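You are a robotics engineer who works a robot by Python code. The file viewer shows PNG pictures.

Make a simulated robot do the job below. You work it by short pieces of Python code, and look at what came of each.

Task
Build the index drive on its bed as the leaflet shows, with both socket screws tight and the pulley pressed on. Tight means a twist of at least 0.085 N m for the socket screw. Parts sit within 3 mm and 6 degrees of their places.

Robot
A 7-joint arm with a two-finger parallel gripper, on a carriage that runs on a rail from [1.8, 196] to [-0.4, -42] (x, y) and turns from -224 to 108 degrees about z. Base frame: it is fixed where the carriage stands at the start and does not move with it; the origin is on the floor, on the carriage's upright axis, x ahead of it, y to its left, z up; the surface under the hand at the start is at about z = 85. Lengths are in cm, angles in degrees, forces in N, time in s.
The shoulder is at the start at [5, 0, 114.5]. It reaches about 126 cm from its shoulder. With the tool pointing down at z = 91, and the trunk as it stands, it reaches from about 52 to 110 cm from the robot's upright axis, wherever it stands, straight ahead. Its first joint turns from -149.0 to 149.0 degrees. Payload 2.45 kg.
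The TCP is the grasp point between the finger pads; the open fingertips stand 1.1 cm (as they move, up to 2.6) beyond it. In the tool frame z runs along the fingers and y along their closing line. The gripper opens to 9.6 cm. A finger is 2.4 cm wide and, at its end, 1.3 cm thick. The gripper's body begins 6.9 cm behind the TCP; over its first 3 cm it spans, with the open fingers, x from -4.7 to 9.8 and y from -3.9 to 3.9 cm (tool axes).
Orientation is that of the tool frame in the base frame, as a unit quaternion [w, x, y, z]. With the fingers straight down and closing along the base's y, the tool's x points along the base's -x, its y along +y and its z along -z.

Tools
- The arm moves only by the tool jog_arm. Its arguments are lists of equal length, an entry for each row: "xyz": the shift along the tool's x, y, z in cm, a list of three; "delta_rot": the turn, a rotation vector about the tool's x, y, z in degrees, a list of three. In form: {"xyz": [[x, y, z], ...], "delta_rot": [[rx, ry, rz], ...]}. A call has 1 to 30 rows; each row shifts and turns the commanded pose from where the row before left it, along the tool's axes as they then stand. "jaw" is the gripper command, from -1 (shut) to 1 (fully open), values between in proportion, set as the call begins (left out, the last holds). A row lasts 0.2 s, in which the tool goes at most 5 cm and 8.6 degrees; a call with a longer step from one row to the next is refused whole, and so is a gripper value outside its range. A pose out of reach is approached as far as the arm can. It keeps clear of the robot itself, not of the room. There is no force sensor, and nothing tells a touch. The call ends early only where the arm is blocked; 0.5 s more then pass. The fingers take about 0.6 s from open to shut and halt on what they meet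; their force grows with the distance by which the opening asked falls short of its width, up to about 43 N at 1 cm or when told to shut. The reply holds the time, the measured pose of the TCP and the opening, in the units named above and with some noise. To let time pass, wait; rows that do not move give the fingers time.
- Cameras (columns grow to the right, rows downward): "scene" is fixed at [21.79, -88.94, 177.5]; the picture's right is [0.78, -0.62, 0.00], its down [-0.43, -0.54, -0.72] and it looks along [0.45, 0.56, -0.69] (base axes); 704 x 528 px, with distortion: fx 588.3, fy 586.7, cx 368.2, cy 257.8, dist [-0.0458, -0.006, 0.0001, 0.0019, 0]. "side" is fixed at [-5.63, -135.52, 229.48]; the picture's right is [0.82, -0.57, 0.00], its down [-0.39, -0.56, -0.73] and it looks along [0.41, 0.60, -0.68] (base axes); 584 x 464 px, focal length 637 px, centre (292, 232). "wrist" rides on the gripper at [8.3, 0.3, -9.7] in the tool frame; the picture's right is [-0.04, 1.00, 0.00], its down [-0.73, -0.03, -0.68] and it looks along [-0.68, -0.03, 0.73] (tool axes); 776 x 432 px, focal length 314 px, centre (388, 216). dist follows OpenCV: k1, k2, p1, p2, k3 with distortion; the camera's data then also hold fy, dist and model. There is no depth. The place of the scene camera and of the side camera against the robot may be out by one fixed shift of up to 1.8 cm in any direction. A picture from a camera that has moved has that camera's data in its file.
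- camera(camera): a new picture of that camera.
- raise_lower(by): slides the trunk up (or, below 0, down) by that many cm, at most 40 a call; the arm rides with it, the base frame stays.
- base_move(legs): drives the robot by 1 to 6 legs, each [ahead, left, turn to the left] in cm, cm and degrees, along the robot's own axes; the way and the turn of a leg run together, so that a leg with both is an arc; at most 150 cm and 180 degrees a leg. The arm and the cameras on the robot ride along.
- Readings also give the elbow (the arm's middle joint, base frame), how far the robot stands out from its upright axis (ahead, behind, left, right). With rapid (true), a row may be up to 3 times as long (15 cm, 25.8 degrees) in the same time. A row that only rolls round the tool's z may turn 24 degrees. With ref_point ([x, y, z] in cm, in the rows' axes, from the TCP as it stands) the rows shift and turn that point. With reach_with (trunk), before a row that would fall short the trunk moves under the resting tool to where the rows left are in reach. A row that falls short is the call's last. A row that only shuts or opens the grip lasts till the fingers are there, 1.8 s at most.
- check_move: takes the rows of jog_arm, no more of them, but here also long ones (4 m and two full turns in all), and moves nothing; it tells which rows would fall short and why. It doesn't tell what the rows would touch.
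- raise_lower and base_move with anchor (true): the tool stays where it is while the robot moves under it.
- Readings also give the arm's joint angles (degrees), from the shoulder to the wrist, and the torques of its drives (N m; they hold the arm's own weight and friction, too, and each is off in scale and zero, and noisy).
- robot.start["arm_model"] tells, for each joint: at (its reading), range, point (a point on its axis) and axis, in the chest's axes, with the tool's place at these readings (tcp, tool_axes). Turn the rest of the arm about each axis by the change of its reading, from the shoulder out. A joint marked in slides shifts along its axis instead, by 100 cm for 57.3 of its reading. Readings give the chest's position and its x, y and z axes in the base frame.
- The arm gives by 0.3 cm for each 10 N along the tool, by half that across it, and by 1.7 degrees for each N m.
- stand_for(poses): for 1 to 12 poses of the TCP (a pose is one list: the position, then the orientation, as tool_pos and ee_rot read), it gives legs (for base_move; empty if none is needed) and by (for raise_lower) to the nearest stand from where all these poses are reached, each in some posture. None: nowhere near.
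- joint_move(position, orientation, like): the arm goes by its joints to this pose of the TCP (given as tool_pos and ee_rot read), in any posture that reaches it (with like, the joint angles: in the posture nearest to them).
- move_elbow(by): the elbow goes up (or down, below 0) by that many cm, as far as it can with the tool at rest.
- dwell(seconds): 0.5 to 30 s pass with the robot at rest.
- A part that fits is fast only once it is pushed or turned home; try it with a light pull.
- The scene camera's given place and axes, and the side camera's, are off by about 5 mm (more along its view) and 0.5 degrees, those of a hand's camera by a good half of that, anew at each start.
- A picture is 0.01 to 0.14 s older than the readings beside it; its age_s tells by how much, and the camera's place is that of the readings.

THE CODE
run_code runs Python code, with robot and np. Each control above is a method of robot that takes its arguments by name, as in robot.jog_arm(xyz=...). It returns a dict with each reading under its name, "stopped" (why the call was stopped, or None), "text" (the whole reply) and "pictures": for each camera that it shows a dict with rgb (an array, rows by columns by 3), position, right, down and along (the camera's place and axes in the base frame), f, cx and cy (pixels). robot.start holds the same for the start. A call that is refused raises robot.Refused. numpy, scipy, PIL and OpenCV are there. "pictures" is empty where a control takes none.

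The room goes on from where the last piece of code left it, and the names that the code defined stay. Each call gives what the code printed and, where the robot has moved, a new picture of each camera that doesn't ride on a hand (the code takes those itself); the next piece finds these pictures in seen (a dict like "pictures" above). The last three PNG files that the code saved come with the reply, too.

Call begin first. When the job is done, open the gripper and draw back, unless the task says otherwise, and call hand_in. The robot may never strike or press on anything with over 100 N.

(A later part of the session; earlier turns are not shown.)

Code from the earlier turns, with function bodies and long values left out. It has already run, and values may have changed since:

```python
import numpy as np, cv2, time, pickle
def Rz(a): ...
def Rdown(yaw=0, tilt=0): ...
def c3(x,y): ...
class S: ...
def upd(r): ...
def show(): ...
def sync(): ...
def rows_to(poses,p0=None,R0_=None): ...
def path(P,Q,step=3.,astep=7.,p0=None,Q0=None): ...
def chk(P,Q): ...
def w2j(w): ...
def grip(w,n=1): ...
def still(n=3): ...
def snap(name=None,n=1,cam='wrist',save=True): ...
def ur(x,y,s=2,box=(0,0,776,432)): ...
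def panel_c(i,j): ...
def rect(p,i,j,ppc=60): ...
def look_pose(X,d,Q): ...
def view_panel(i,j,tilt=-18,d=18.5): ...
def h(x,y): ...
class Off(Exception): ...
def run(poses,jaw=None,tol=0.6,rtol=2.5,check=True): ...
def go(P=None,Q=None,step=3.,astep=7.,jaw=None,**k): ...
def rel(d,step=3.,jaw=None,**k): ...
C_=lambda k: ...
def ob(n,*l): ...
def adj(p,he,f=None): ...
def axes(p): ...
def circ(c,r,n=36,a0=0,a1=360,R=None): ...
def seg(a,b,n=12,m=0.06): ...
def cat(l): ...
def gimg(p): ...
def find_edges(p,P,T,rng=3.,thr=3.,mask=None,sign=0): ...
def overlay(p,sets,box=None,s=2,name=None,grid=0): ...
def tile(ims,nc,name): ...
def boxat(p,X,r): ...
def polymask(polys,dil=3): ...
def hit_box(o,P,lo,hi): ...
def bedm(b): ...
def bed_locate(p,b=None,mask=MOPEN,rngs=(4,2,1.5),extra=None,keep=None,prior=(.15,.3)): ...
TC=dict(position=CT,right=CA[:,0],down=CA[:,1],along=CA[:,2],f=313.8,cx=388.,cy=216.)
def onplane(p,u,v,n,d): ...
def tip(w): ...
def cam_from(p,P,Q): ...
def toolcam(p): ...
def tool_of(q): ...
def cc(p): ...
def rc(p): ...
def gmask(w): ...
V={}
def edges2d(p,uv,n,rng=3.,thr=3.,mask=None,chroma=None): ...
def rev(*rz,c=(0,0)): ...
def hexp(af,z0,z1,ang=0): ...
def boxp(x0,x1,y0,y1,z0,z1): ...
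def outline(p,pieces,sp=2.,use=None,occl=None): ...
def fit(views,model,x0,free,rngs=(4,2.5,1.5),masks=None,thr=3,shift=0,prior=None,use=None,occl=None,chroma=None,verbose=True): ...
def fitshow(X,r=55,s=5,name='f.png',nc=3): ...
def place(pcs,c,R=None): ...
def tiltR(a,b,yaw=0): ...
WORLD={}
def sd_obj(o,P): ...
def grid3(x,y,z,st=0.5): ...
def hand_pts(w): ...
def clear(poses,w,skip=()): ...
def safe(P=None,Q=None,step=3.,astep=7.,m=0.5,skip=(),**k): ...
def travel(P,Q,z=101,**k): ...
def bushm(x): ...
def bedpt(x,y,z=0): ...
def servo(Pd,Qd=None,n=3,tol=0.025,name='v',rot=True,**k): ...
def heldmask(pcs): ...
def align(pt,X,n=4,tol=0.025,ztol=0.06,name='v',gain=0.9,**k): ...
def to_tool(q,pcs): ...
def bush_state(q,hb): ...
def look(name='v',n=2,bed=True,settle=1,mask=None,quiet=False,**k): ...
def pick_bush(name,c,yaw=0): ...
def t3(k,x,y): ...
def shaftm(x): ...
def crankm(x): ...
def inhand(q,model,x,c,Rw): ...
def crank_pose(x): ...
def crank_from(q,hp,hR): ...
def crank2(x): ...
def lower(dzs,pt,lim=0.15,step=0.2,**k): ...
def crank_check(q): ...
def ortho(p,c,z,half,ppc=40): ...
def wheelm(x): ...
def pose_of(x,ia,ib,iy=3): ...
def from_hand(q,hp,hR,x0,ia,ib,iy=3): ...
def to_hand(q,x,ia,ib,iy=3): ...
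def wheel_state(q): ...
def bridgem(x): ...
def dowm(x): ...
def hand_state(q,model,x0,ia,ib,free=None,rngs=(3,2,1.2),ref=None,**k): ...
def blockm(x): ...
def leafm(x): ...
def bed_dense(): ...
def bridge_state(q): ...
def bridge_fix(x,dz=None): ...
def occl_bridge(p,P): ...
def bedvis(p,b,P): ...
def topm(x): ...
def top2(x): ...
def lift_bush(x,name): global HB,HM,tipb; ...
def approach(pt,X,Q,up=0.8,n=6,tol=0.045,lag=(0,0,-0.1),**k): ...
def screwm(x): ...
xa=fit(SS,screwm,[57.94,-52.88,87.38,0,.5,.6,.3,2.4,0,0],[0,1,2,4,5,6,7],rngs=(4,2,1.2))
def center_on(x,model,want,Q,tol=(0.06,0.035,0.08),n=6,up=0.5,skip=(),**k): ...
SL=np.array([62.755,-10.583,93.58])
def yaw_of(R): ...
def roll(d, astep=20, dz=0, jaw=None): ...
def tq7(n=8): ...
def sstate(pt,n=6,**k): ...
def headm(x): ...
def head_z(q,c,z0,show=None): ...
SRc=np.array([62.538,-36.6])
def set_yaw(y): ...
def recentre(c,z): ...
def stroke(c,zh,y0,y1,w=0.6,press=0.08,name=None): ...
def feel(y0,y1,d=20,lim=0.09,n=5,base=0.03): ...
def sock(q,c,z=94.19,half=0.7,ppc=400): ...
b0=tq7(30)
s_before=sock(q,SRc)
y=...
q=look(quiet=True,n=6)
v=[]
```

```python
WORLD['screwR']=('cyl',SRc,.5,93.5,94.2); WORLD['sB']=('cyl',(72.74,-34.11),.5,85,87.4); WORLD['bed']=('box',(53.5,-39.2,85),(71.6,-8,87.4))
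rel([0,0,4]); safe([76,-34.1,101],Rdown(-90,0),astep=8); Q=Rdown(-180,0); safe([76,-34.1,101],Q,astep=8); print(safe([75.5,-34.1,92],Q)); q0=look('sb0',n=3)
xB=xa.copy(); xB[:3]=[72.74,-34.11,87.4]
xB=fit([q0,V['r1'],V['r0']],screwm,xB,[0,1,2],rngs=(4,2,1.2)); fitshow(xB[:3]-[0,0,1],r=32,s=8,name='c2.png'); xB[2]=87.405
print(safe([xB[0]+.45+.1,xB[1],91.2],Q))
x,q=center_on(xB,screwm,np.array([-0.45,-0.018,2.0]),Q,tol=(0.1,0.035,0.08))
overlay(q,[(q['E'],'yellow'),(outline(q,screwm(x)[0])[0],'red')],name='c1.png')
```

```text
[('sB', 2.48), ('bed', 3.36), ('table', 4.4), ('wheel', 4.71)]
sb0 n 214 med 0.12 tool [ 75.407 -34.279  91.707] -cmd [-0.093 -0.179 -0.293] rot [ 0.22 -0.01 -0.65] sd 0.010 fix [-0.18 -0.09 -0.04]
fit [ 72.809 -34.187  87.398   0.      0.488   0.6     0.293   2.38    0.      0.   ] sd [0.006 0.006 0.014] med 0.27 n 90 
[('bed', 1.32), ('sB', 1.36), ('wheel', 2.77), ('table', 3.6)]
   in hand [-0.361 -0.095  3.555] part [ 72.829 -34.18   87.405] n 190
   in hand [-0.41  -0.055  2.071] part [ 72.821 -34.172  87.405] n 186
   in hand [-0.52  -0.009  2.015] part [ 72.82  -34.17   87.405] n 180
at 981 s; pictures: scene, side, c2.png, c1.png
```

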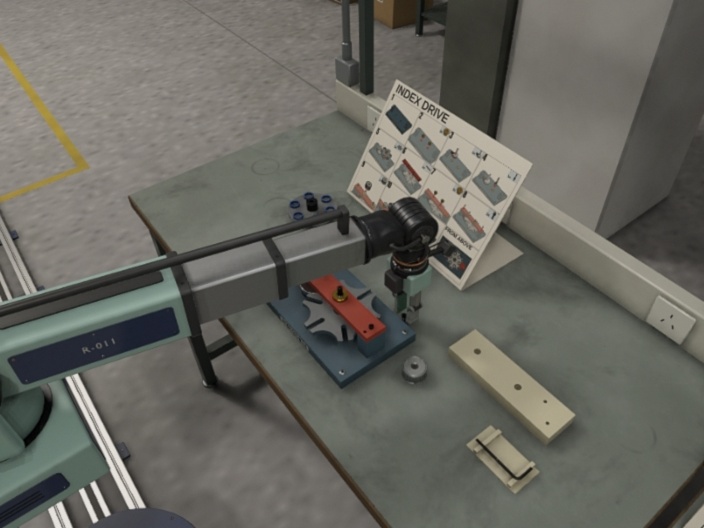

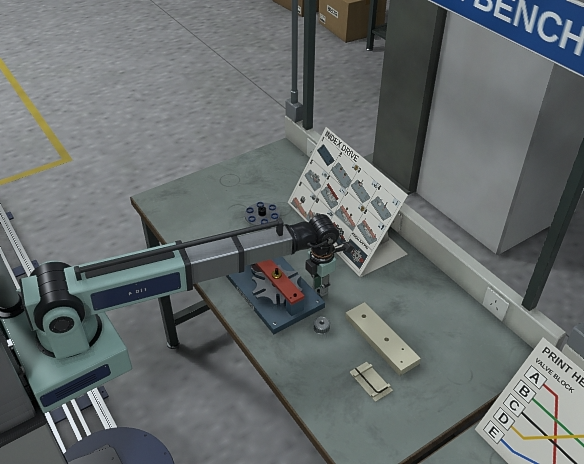

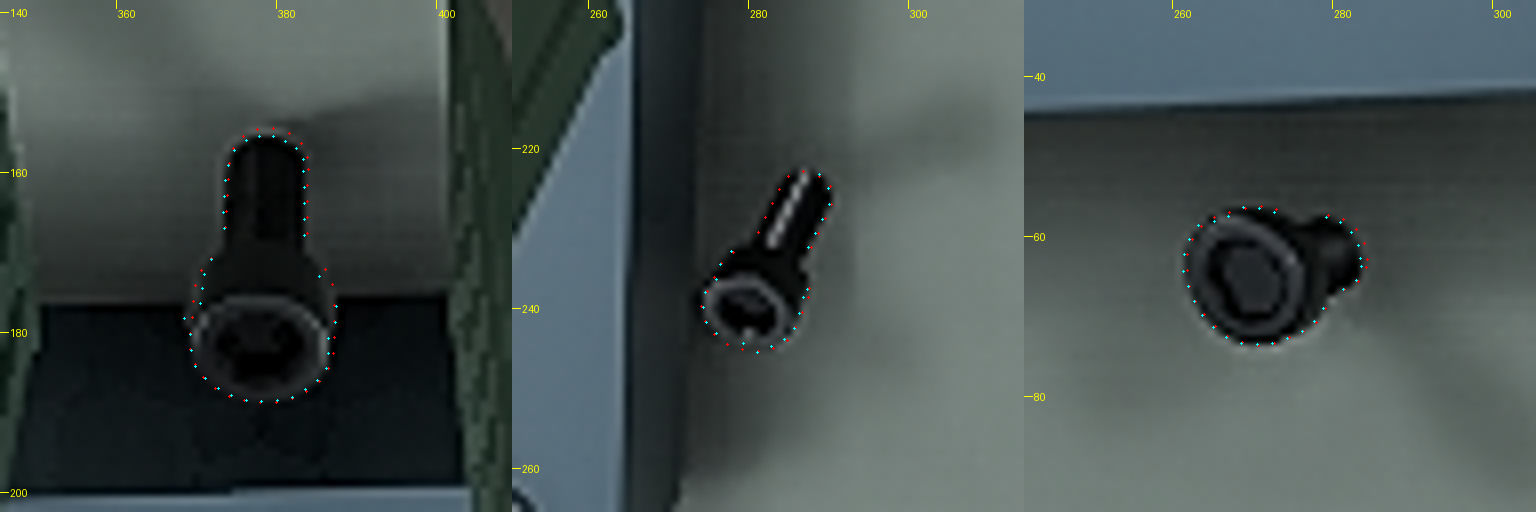

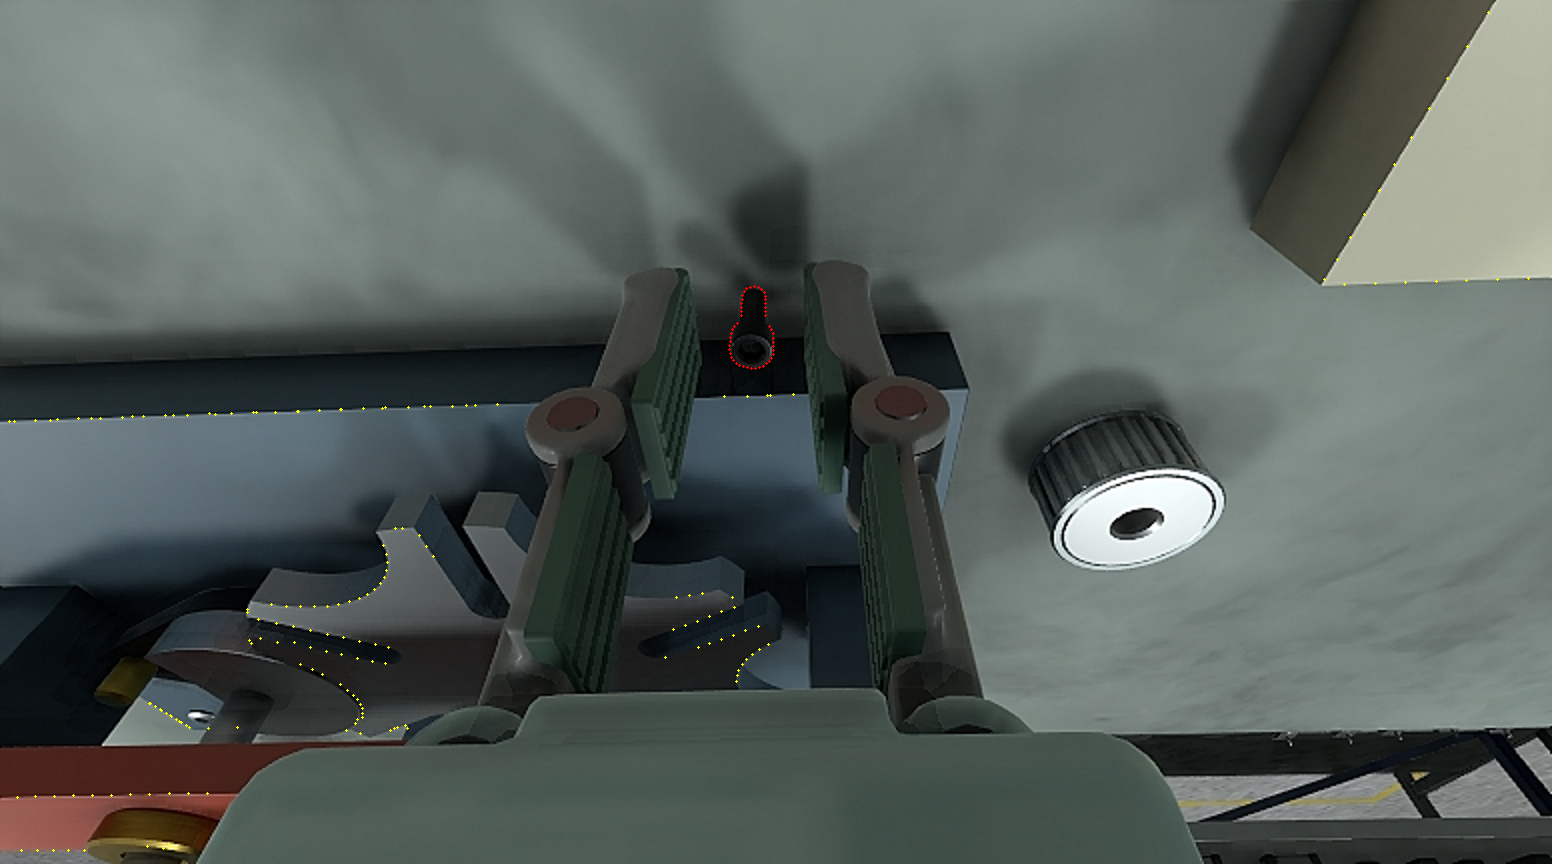

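```python
hp,hR=to_hand(q,x,8,9); qa=q
grip(1.7); grip(1.25); grip(0.2); qb=look(quiet=True); print('w',S.w)
rel([0,0,1],step=.4); rel([0.5,0,3],step=1.5); WORLD.pop('sB'); rel([2,0,7]); q=look(quiet=True,n=3); print('w',S.w)
x,a,b=hand_state(q,screwm,xa,8,9,free=[0,1],masks=[gmask(1.3)])
tile([overlay(v,[(outline(TC,place(screwm(np.r_[0,0,0,xa[3:8],0,0])[0],hp,hR))[0],'red')],(345,125,405,195),9,grid=10) for v in (qa,qb,q)],3,'c1.png')
```

```text
w 1.02
w 1.02
   part [ 75.326 -34.376  98.441  -0.067] tilt [ 0.131 -0.104] in hand [-0.559 -0.012  2.015] turned [-0. -0.  0.]
at 987 s; pictures: scene, side, c1.png
```

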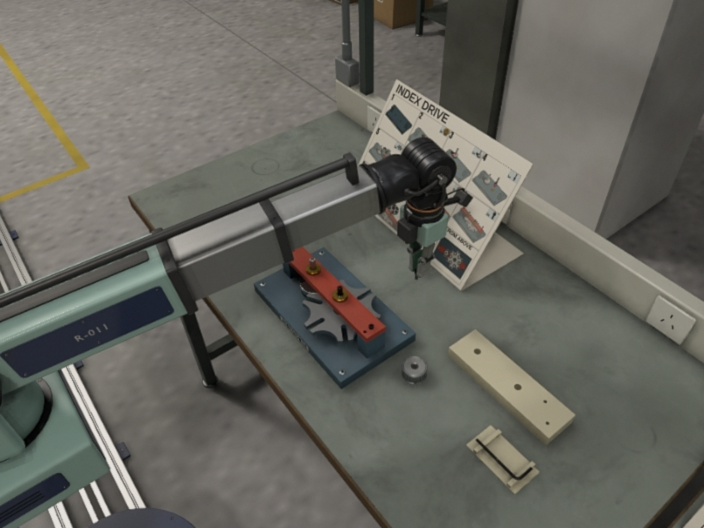

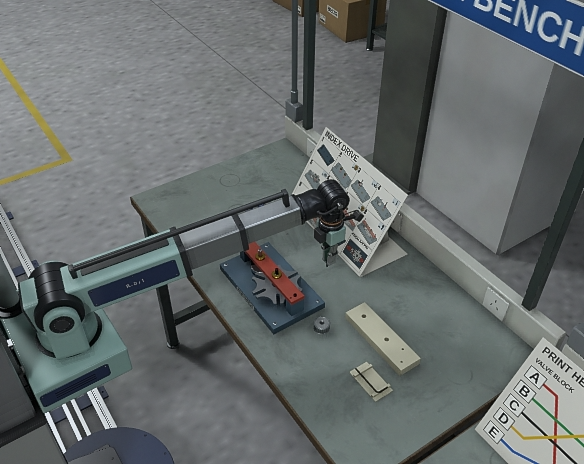

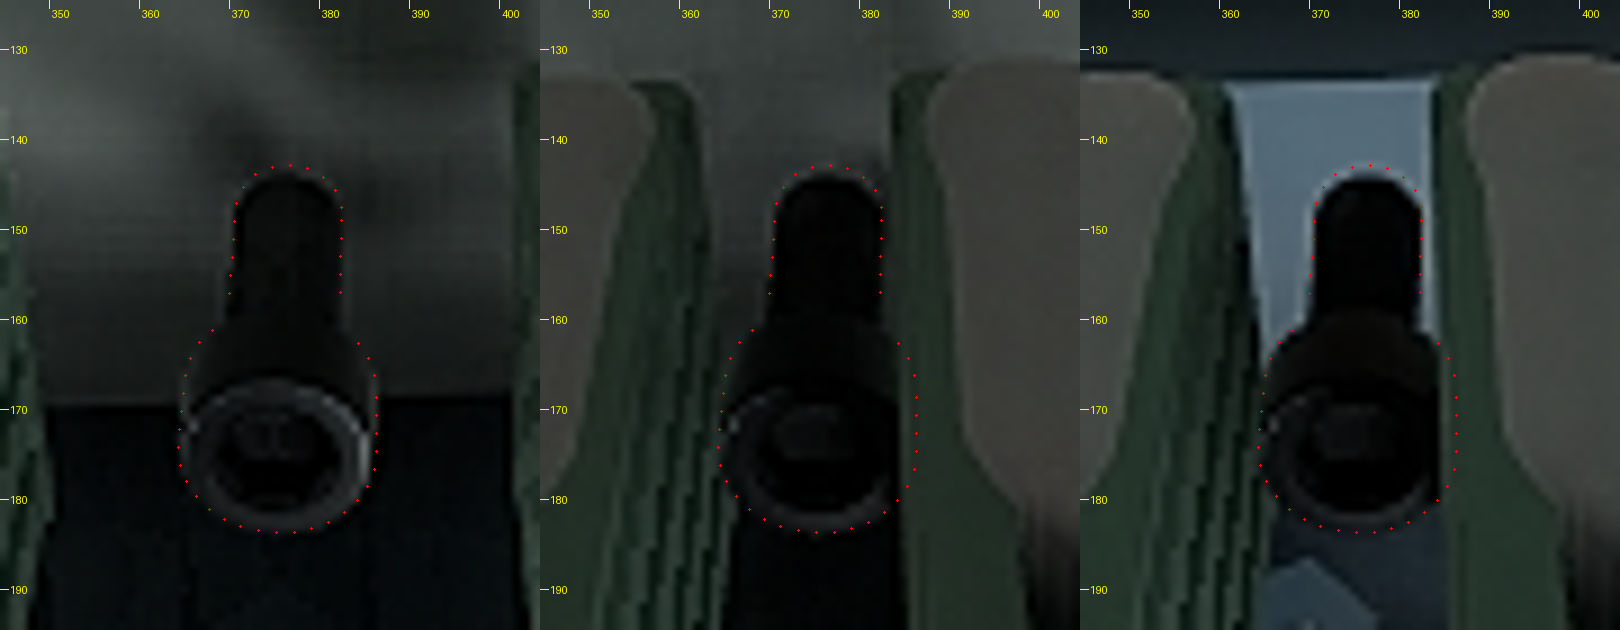

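```python
hp=np.array([-0.545,-0.012,2.015]); tips=hp+[0,0,2.38]; HM=heldmask([hp+rev((.5,0),(.5,.6),(.3,2.4))])
safe([72,-25,104],Rdown(-90,0),astep=8); Q=Rdown(0,0); safe([SL[0]-.5,SL[1],104],Q,astep=8)
print(safe(SL+[0,0,1.5]-Q@tips,Q)); q=look(mask=HM); lag=tool_of(q)[0]-S.cp; print('w',S.w)
def holem(x): return None,circ(x[:3],x[3],24)
xh=fit([q],holem,[*SL,.327],[0,1],masks=[gmask(S.w)|HM]); hand_state(q,screwm,xa,8,9,free=[0,1],masks=[gmask(1.3)])
q=approach(tips,SL+[0,0,.25],Q,mask=HM,tol=0.03,lag=lag,n=8); lag=tool_of(q)[0]-S.cp
a=overlay(q,[(circ(SL,.33)[0],'yellow')],(335,100,415,190),8,grid=10)
q=lower([.3,.2,.3,.3,.2,.15,.15,.15],tips,mask=HM,lim=lag[2]+0.11,step=.15)
tile([a,overlay(q,[(circ(SL,.33)[0],'yellow')],(335,100,415,190),8,grid=10)],2,'c1.png')
```

```text
[('bridge', 3.33), ('postL', 3.73), ('bush3', 4.87), ('crankshaft', 4.96)]
v n 340 med 0.15 tool [ 62.378 -10.582  99.259] -cmd [ 0.168 -0.011 -0.216] rot [ 0.19  0.27 -0.85] sd 0.007 fix [-0.07 -0.    0.04]
w 1.02
fit [ 62.752 -10.585  93.58    0.327] sd [0.005 0.005] med 0.08 n 20 
   part [ 62.894 -10.586  97.241 179.765] tilt [0.372 0.282] in hand [-0.526 -0.003  2.015] turned [ 0. -0.  0.]
   miss [-0.003 -0.118  0.012] n 311 sd 0.006 rot [ 0.02 -0.   -0.52]
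   miss [-0.008 -0.022 -0.048] n 309 sd 0.006 rot [-0.01  0.02 -0.5 ]
pt [ 62.764 -10.555  93.588] lag [ 0.18   0.116 -0.168] rot [ 0.    0.02 -0.5 ] n 303 tq [-1.4 21.1  2.7  1.9 -0.2  0.3]
pt [ 62.766 -10.565  93.365] lag [ 0.181  0.106 -0.191] rot [ 0.01 -0.   -0.51] n 295 tq [-1.3 21.4  2.4  1.6 -0.1  0.3]
pt [ 62.761 -10.562  93.038] lag [ 0.178  0.11  -0.218] rot [-0.    0.03 -0.51] n 297 tq [-1.9 20.9  2.4  1.2 -0.2  0.4]
pt [ 62.763 -10.563  92.758] lag [ 0.18   0.109 -0.197] rot [-0.01  0.03 -0.51] n 285 tq [-1.5 21.1  2.   1.  -0.2  0.3]
pt [ 62.76  -10.558  92.593] lag [ 0.177  0.113 -0.163] rot [ 0.    0.03 -0.5 ] n 286 tq [-1.2 20.4  2.1  0.9 -0.1  0.4]
pt [ 62.755 -10.545  92.381] lag [ 0.176  0.132 -0.224] rot [-0.07  0.08 -0.5 ] n 284 tq [-0.7 21.2  1.5  0.8 -0.2  0.4]
pt [ 62.757 -10.55   92.387] lag [ 0.17   0.124 -0.069] rot [-0.02 -0.02 -0.51] n 284 tq [-1.4 19.   1.4 -0.  -0.3  0.4]
pt [ 62.756 -10.549  92.388] lag [0.165 0.123 0.082] rot [-0.01 -0.08 -0.5 ] n 282 tq [-1.5 17.3  1.4  0.5 -0.2  0.2]
at 1008 s; pictures: scene, side, c1.png
```

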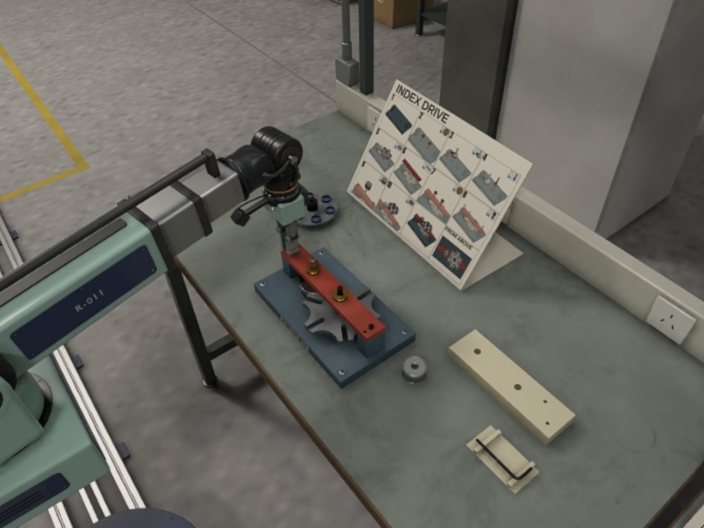

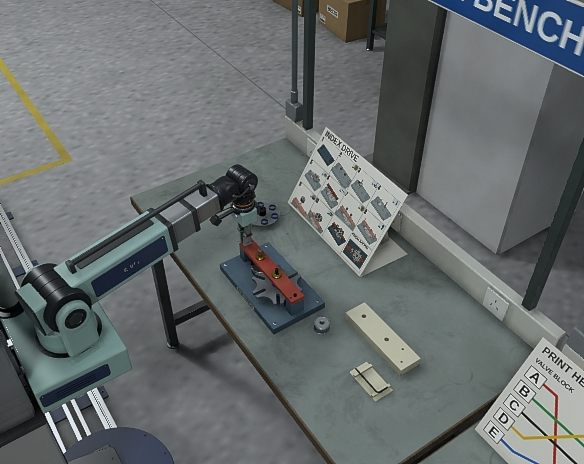

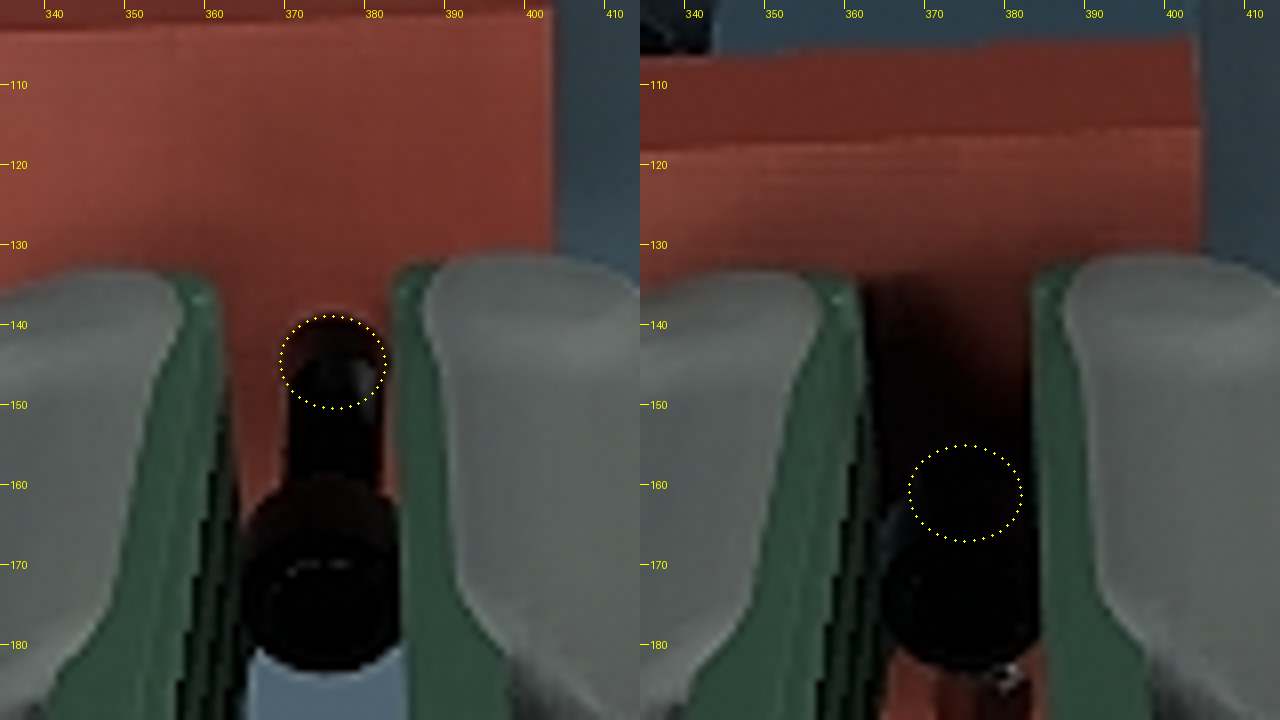

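```python
rel([0,0,.2],step=.2); grip(2.4); SLc=np.array([62.765,-10.575])
q=recentre(SLc,96.8); q=look(quiet=True,n=3); zh=head_z(q,SLc,94.73); print(zh)
zh=stroke(SLc,zh,175,-158,w=0.4,press=0.15,name='c1.png')
for i in range(2): zh=stroke(SLc,zh,175,-158,name='c1.png')
```

```text
recentre miss [-0.025  0.034 -0.015]
94.69130622140943
   recentre miss [-0.024  0.037 -0.046]
head 94.691 -> 94.609 t7 0.046+-0.010 w 1.02
   recentre miss [0.004 0.012 0.04 ]
head 94.609 -> 94.494 t7 0.033+-0.013 w 0.98
   recentre miss [-0.027 -0.007  0.035]
head 94.494 -> 94.407 t7 0.041+-0.007 w 0.95
at 1063 s; pictures: scene, side, c1.png
```

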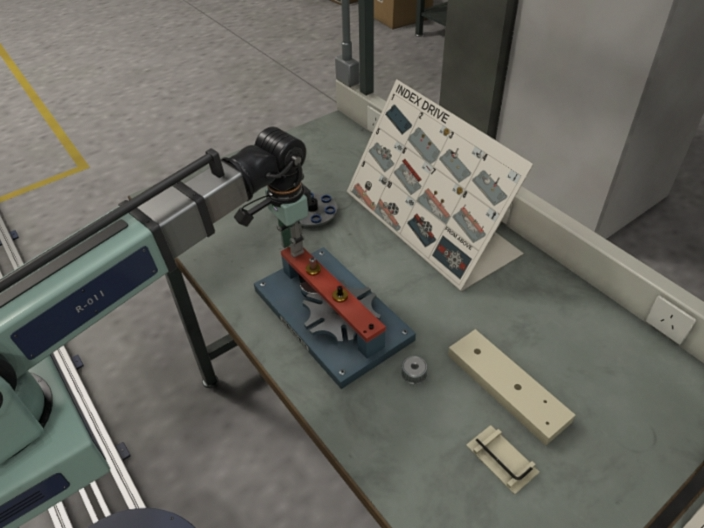

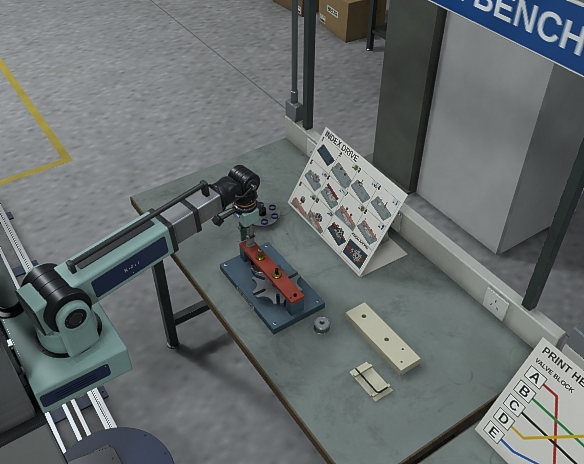

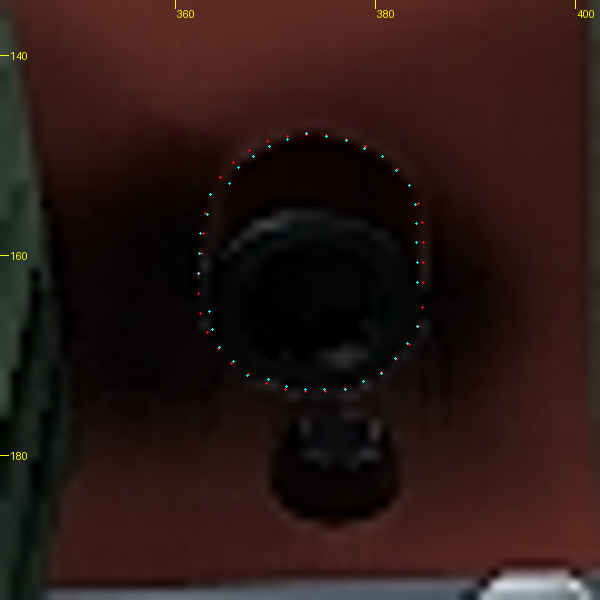

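```python
for i in range(2): zh=stroke(SLc,zh,175,-158,name='c1.png')
recentre(SLc,96.36); set_yaw(175); b0=tq7(20); print('base',b0); grip(0.0); y=175; log=[]
while y>-150:
    y-=6; set_yaw(y); f=S.tq[6]; t=tq7(4)[0]; log.append((y,f-0.075,t-b0[0],S.w))
    L=np.array(log)
    if f-0.075>0.24 or (len(L)>3 and L[-3:,2].mean()>0.125) or (len(L)>6 and L[-4:,2].mean()>0.06 and S.w>L[-6:-1,3].mean()+0.05): break
print(np.array(log).round(3))
```

```text
recentre miss [-0.008 -0.032 -0.049]
head 94.407 -> 94.329 t7 0.022+-0.020 w 0.95
   recentre miss [ 0.005 -0.037 -0.036]
head 94.329 -> 94.233 t7 0.053+-0.013 w 0.92
   recentre miss [0.021 0.009 0.012]
base (np.float64(0.041499999999999995), np.float64(0.0072206301664051445))
[[169.     -0.025  -0.004   1.   ]
 [163.      0.035   0.004   1.   ]
 [157.      0.025   0.006   1.   ]
 [151.      0.055  -0.014   1.   ]
 [145.     -0.005  -0.039   1.   ]
 [139.     -0.025   0.006   0.95 ]
 [133.      0.035  -0.011   0.95 ]
 [127.      0.035  -0.004   0.95 ]
 [121.      0.015  -0.016   0.95 ]
 [115.     -0.015  -0.029   0.95 ]
 [109.      0.015   0.006   0.95 ]
 [103.     -0.005  -0.036   0.88 ]
 [ 97.      0.005  -0.011   0.88 ]
 [ 91.      0.055  -0.016   0.88 ]
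 [ 85.      0.065   0.021   0.88 ]
 [ 79.      0.005   0.004   0.88 ]
 [ 73.     -0.035   0.001   0.88 ]
 [ 67.      0.015  -0.034   0.88 ]
 [ 61.      0.095  -0.006   0.88 ]
 [ 55.      0.035  -0.026   0.88 ]
 [ 49.      0.045  -0.024   0.88 ]
 [ 43.      0.035  -0.004   0.88 ]
 [ 37.     -0.045   0.011   0.88 ]
 [ 31.      0.025   0.001   0.88 ]
 [ 25.      0.085   0.011   0.88 ]
 [ 19.      0.065   0.021   0.88 ]
 [ 13.      0.015   0.044   0.85 ]
 [  7.      0.075   0.041   0.87 ]
 [  1.      0.135  -0.006   0.87 ]
 [ -5.      0.085   0.041   0.87 ]
 [-11.      0.115   0.061   0.87 ]
 [-17.      0.135   0.121   0.87 ]
 [-23.      0.185   0.071   0.87 ]
 [-29.      0.215   0.104   0.87 ]
 [-35.      0.175   0.089   0.87 ]
 [-41.      0.175   0.076   0.87 ]
 [-47.      0.155   0.136   0.87 ]
 [-53.      0.255   0.096   0.87 ]]
at 1218 s; pictures: scene, side, c1.png
```

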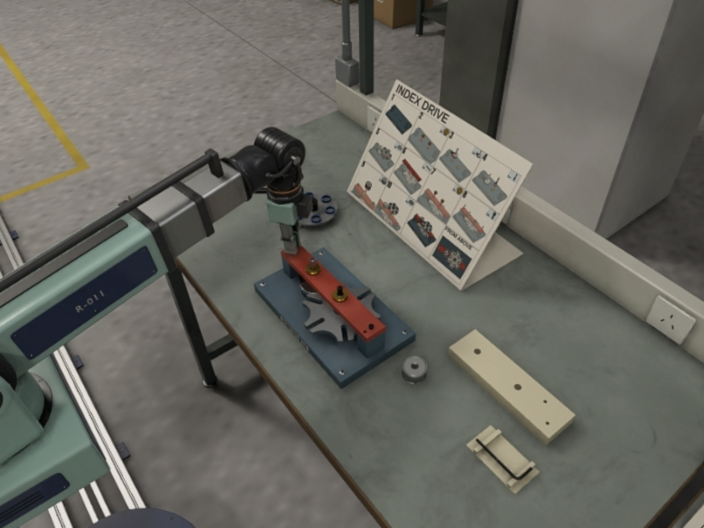

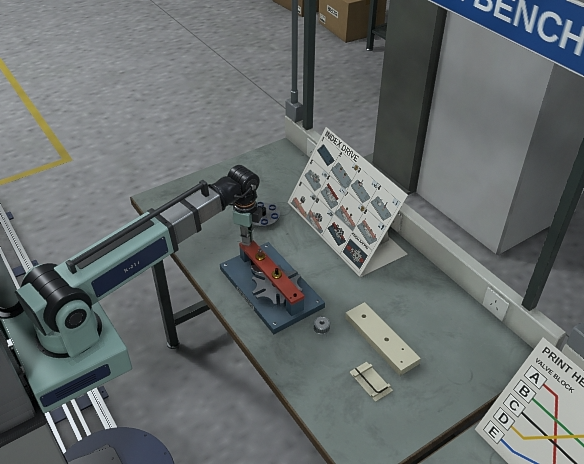

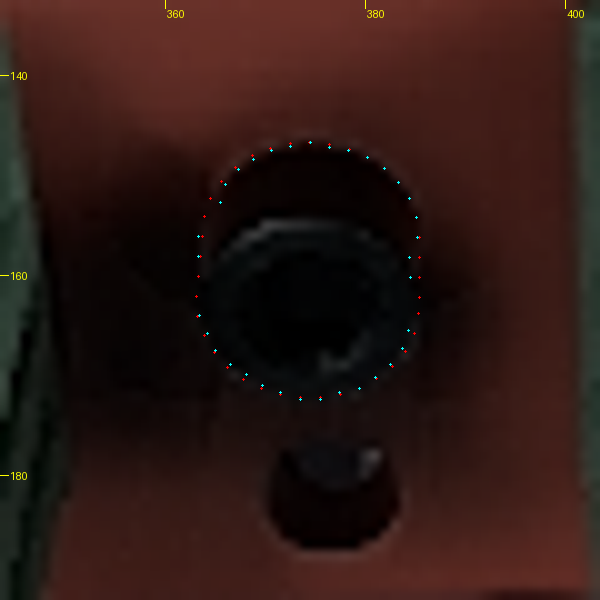

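```python
for i in range(3):
    y-=4; set_yaw(y); f=S.tq[6]; t=tq7(14); print(y,'turning %.3f rest %.3f +- %.3f'%(f-0.075,t[0]-0.035,t[1]),S.w)
grip(2.4); set_yaw(0); q=look(quiet=True,n=6); print(head_z(q,SLc,94.19,'c1.png'))
tile([sock(q,SLc)],1,'c2.png')
```

```text
-57 turning 0.235 rest 0.091 +- 0.012 0.88
-61 turning 0.255 rest 0.084 +- 0.013 0.85
-65 turning 0.245 rest 0.101 +- 0.017 0.85
94.19932005378581
at 1244 s; pictures: scene, side, c1.png, c2.png
```

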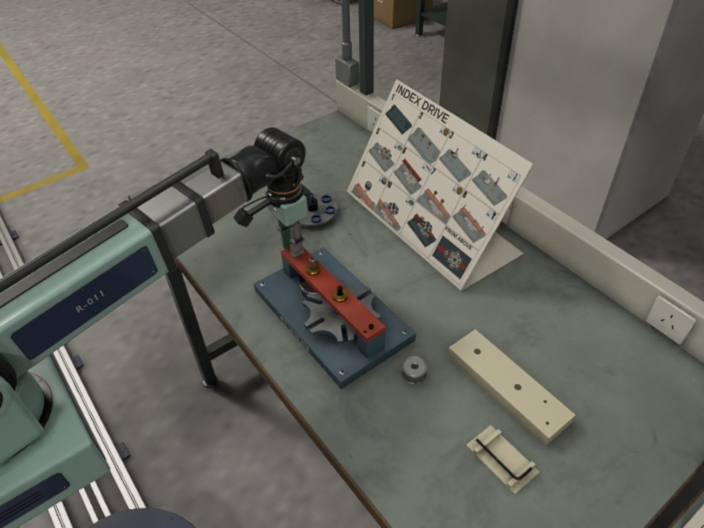

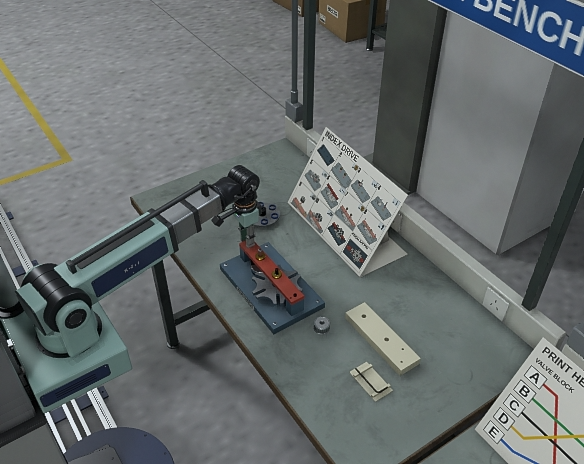

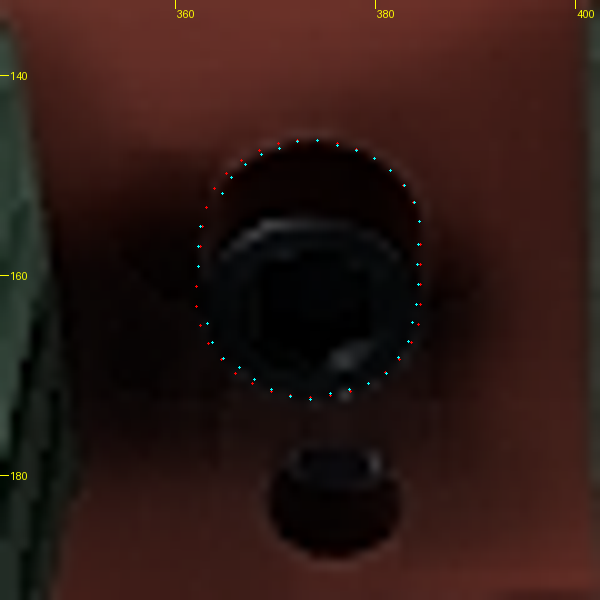

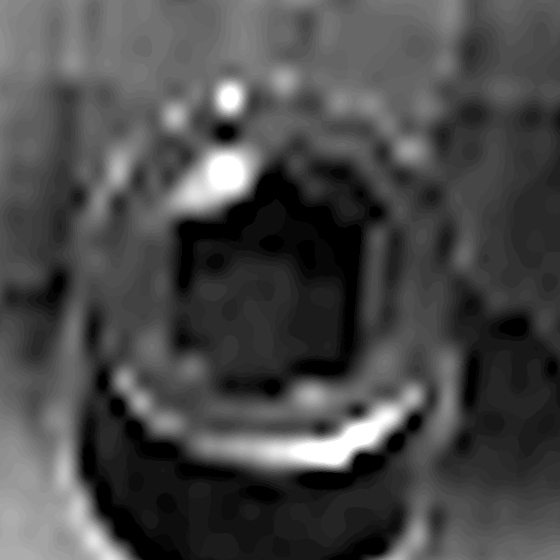

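```python
WORLD['screwL']=('cyl',SLc,.5,93.5,94.2)
rel([0,0,1],step=.5); rel([0,0,5],step=2); grip(9.6); cp_=np.array([66.18,-44.68,86.5])
for k,(yaw,tilt,d) in enumerate([(-10,0,21),(100,0,19)]):
    Q=Rdown(yaw,tilt); P=look_pose(cp_,d,Q)+Rz(yaw)@[2.5,-1.0 if k==0 else 0,0]; P[2]=max(P[2],95 if k==0 else 0); print(P,travel(P,Q,z=102 if k==0 else 98,m=.8)); look('p%d'%k,n=3)
def pullm(x):
    cx,cy,zt,ang,R,H,rb,rg,a,b=x; T=tiltR(a,b,ang)
    return place([rev((R-.06,0),(R,-.06),(R,-H+.06),(R-.06,-H))],x[:3],T),cat([circ(x[:3],rb,24,R=T),circ(x[:3],rg,40,R=T)])
PS=[V['p0'],V['p1'],V['sb0'],V['B0']]
xp=np.array([66.18,-44.68,87.4,0,2.25,2.4,.7,1.95,0,0])
tile([overlay(v,[(outline(v,pullm(xp)[0])[0],'red'),(pullm(xp)[1][0],'red')],boxat(v,cp_,65),6,grid=20) for v in PS],2,'c1.png')
```

```text
Traceback (most recent call last):
  File "code84", line 5, in <module>
    Q=Rdown(yaw,tilt); P=look_pose(cp_,d,Q)+Rz(yaw)@[2.5,-1.0 if k==0 else 0,0]; P[2]=max(P[2],95 if k==0 else 0); print(P,travel(P,Q,z=102 if k==0 else 98,m=.8)); look('p%d'%k,n=3)
                                                                                                                           ~~~~~~^^^^^^^^^^^^^^^^^^^^^^^^^^^^^^^^
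Off: clearance [('bridge', 0.61), ('postR', 0.94), ('screwR', 1.54), ('wheel', 5.34)]
at 1249 s; pictures: scene, side
```

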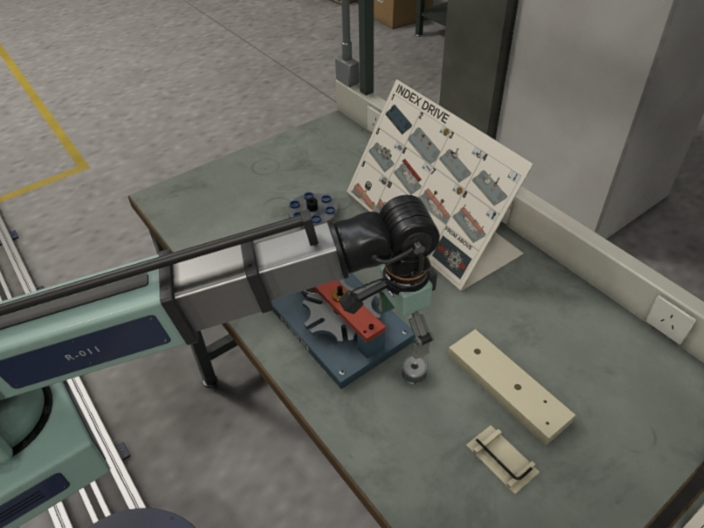

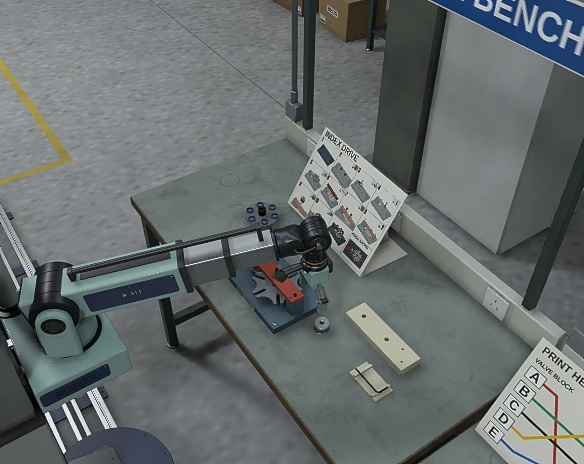

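```python
grip(5.8)
for k,(yaw,P) in enumerate([(0,[63.5,-45.5,92.5]),(90,[66.2,-48.5,91.5])]):
    Q=Rdown(yaw,0); print(P,travel(P,Q,z=102 if k==0 else 98,m=.8)); look('p%d'%k,n=3)
def pullm(x):
    cx,cy,zt,ang,R,H,rb,rg,a,b=x; T=tiltR(a,b,ang)
    return place([rev((R-.06,0),(R,-.06),(R,-H+.06),(R-.06,-H))],x[:3],T),cat([circ(x[:3],rb,24,R=T),circ(x[:3],rg,40,R=T)])
PS=[V['p0'],V['p1'],V['sb0'],V['B0']]
xp=np.array([66.18,-44.68,87.4,0,2.25,2.4,.7,1.95,0,0])
tile([overlay(v,[(outline(v,pullm(xp)[0])[0],'red'),(pullm(xp)[1][0],'red')],boxat(v,cp_,65),6,grid=20) for v in PS],2,'c1.png')
```

```text
[63.5, -45.5, 92.5] [('bridge', 2.21), ('postR', 2.32), ('pulley', 2.69), ('screwR', 3.21)]
p0 n 238 med 0.18 tool [ 63.464 -45.412  92.389] -cmd [-0.036  0.088 -0.111] rot [-0.09 -0.07 -0.65] sd 0.006 fix [ 0.04 -0.07  0.04]
[66.2, -48.5, 91.5] [('pulley', 2.31), ('block', 3.66), ('table', 4.18), ('bridge', 7.45)]
p1 n 176 med 0.12 tool [ 65.933 -48.466  91.322] -cmd [-0.267  0.034 -0.178] rot [-0.05  0.13 -0.46] sd 0.011 fix [-0.06  0.03  0.03]
at 1258 s; pictures: scene, side, c1.png
```

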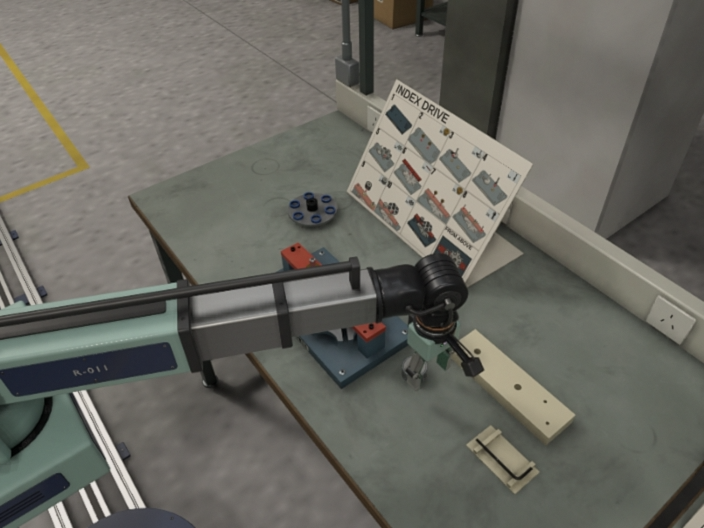

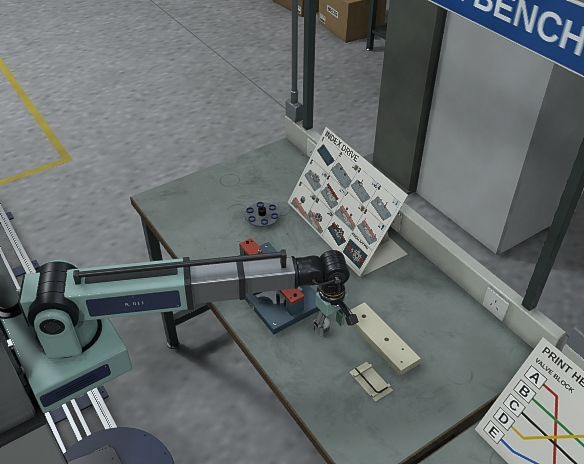

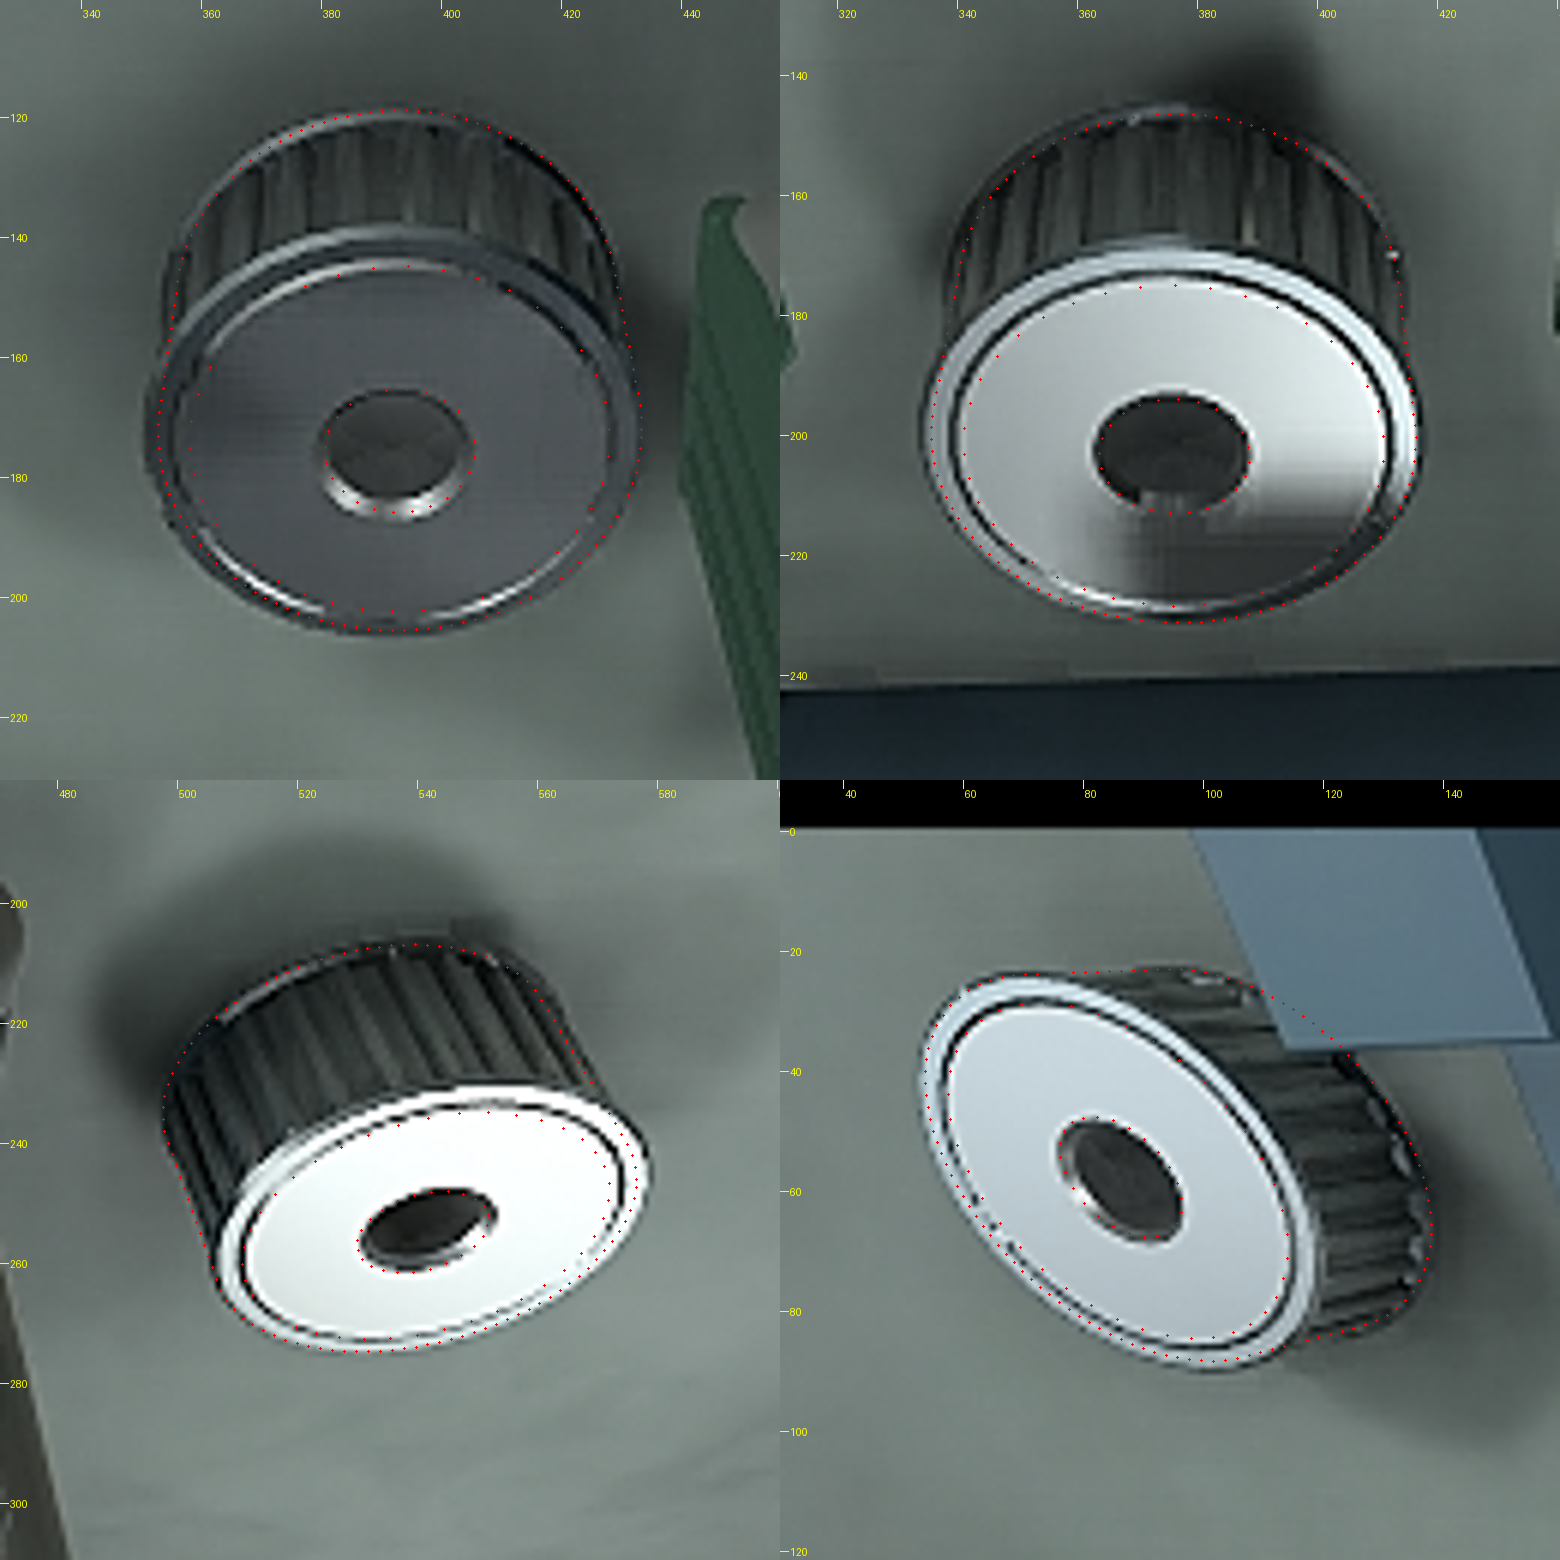

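```python
def pullm(x):
    cx,cy,zt,ang,R,H,rb,rg,a,b=x; T=tiltR(a,b,ang)
    return place([rev((R-.04,-.06),(R,-.1),(R,-.2)),rev((R,-H+.2),(R,-H+.1),(R-.04,-H+.06)),rev((R-.08,-.2),(R-.08,-H+.2))],x[:3],T),cat([circ(x[:3],rb,24,R=T)])
xp=fit(PS,pullm,[66.18,-44.71,87.43,0,2.33,2.43,.73,2.0,0,0],[0,1,2,4,5,6],rngs=(2.5,1.5,1.2),use=[0,1]); fitshow(cp_,r=60,s=6,name='c2.png',nc=2)
Q=Rdown(0,0); WORLD['pulley']=('cyl',xp[:2],2.33,85,87.45)
print(travel([xp[0],xp[1],91.5],Q,z=97))
x,q=center_on(xp,pullm,np.array([0.0,-0.018,0.5]),Q,tol=(0.1,0.06,0.12),use=[0,1]); hp,hR=to_hand(q,x,8,9); qa=q
grip(5.1); grip(3.5); q=look(quiet=True); print('w',S.w); x,hp,hR=hand_state(q,pullm,xp,8,9,free=[0,1],use=[0,1])
rel([0,0,1],step=.4); rel([0,0,3],step=1.5); q=look(quiet=True,n=3); print('w',S.w); x,a,b=hand_state(q,pullm,xp,8,9,free=[0,1],use=[0,1]); x,a,b=hand_state(q,pullm,xp,8,9,use=[0,1],free=[0,1,2,8,9])
tile([overlay(v,[(outline(TC,place(pullm(np.r_[0,0,0,xp[3:8],0,0])[0],hp,hR))[0],'red')],(300,95,450,245),5,grid=10) for v in (qa,q)],2,'c1.png')
```

```text
fit [ 66.218 -44.73   87.407   0.      2.333   2.416   0.732   2.      0.      0.   ] sd [0.002 0.002 0.004 0.004 0.013 0.003] med 0.20 n 414 
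[('bridge', 1.43), ('postR', 1.53), ('pulley', 1.82), ('bed', 2.2)]
   in hand [-0.089  0.045  3.867] part [ 66.214 -44.733  87.407] n 223
   in hand [ 0.014 -0.104  0.53 ] part [ 66.214 -44.736  87.407] n 141
   in hand [0.037 0.051 0.491] part [ 66.217 -44.732  87.407] n 140
   in hand [-0.044 -0.016  0.53 ] part [ 66.217 -44.736  87.407] n 140
w 4.67
   part [ 66.192 -44.732  87.427  -0.006] tilt [-0.002 -0.001] in hand [-0.032 -0.014  0.53 ] turned [-0.  0.  0.]
w 4.67
   part [ 66.295 -44.669  91.412  -0.031] tilt [-0.031 -0.001] in hand [-0.037 -0.018  0.53 ] turned [-0.  0. -0.]
   part [ 66.311 -44.665  91.392  -0.031] tilt [-0.221  0.029] in hand [-0.052 -0.014  0.55 ] turned [0.19 0.03 0.  ]
at 1274 s; pictures: scene, side, c2.png, c1.png
```

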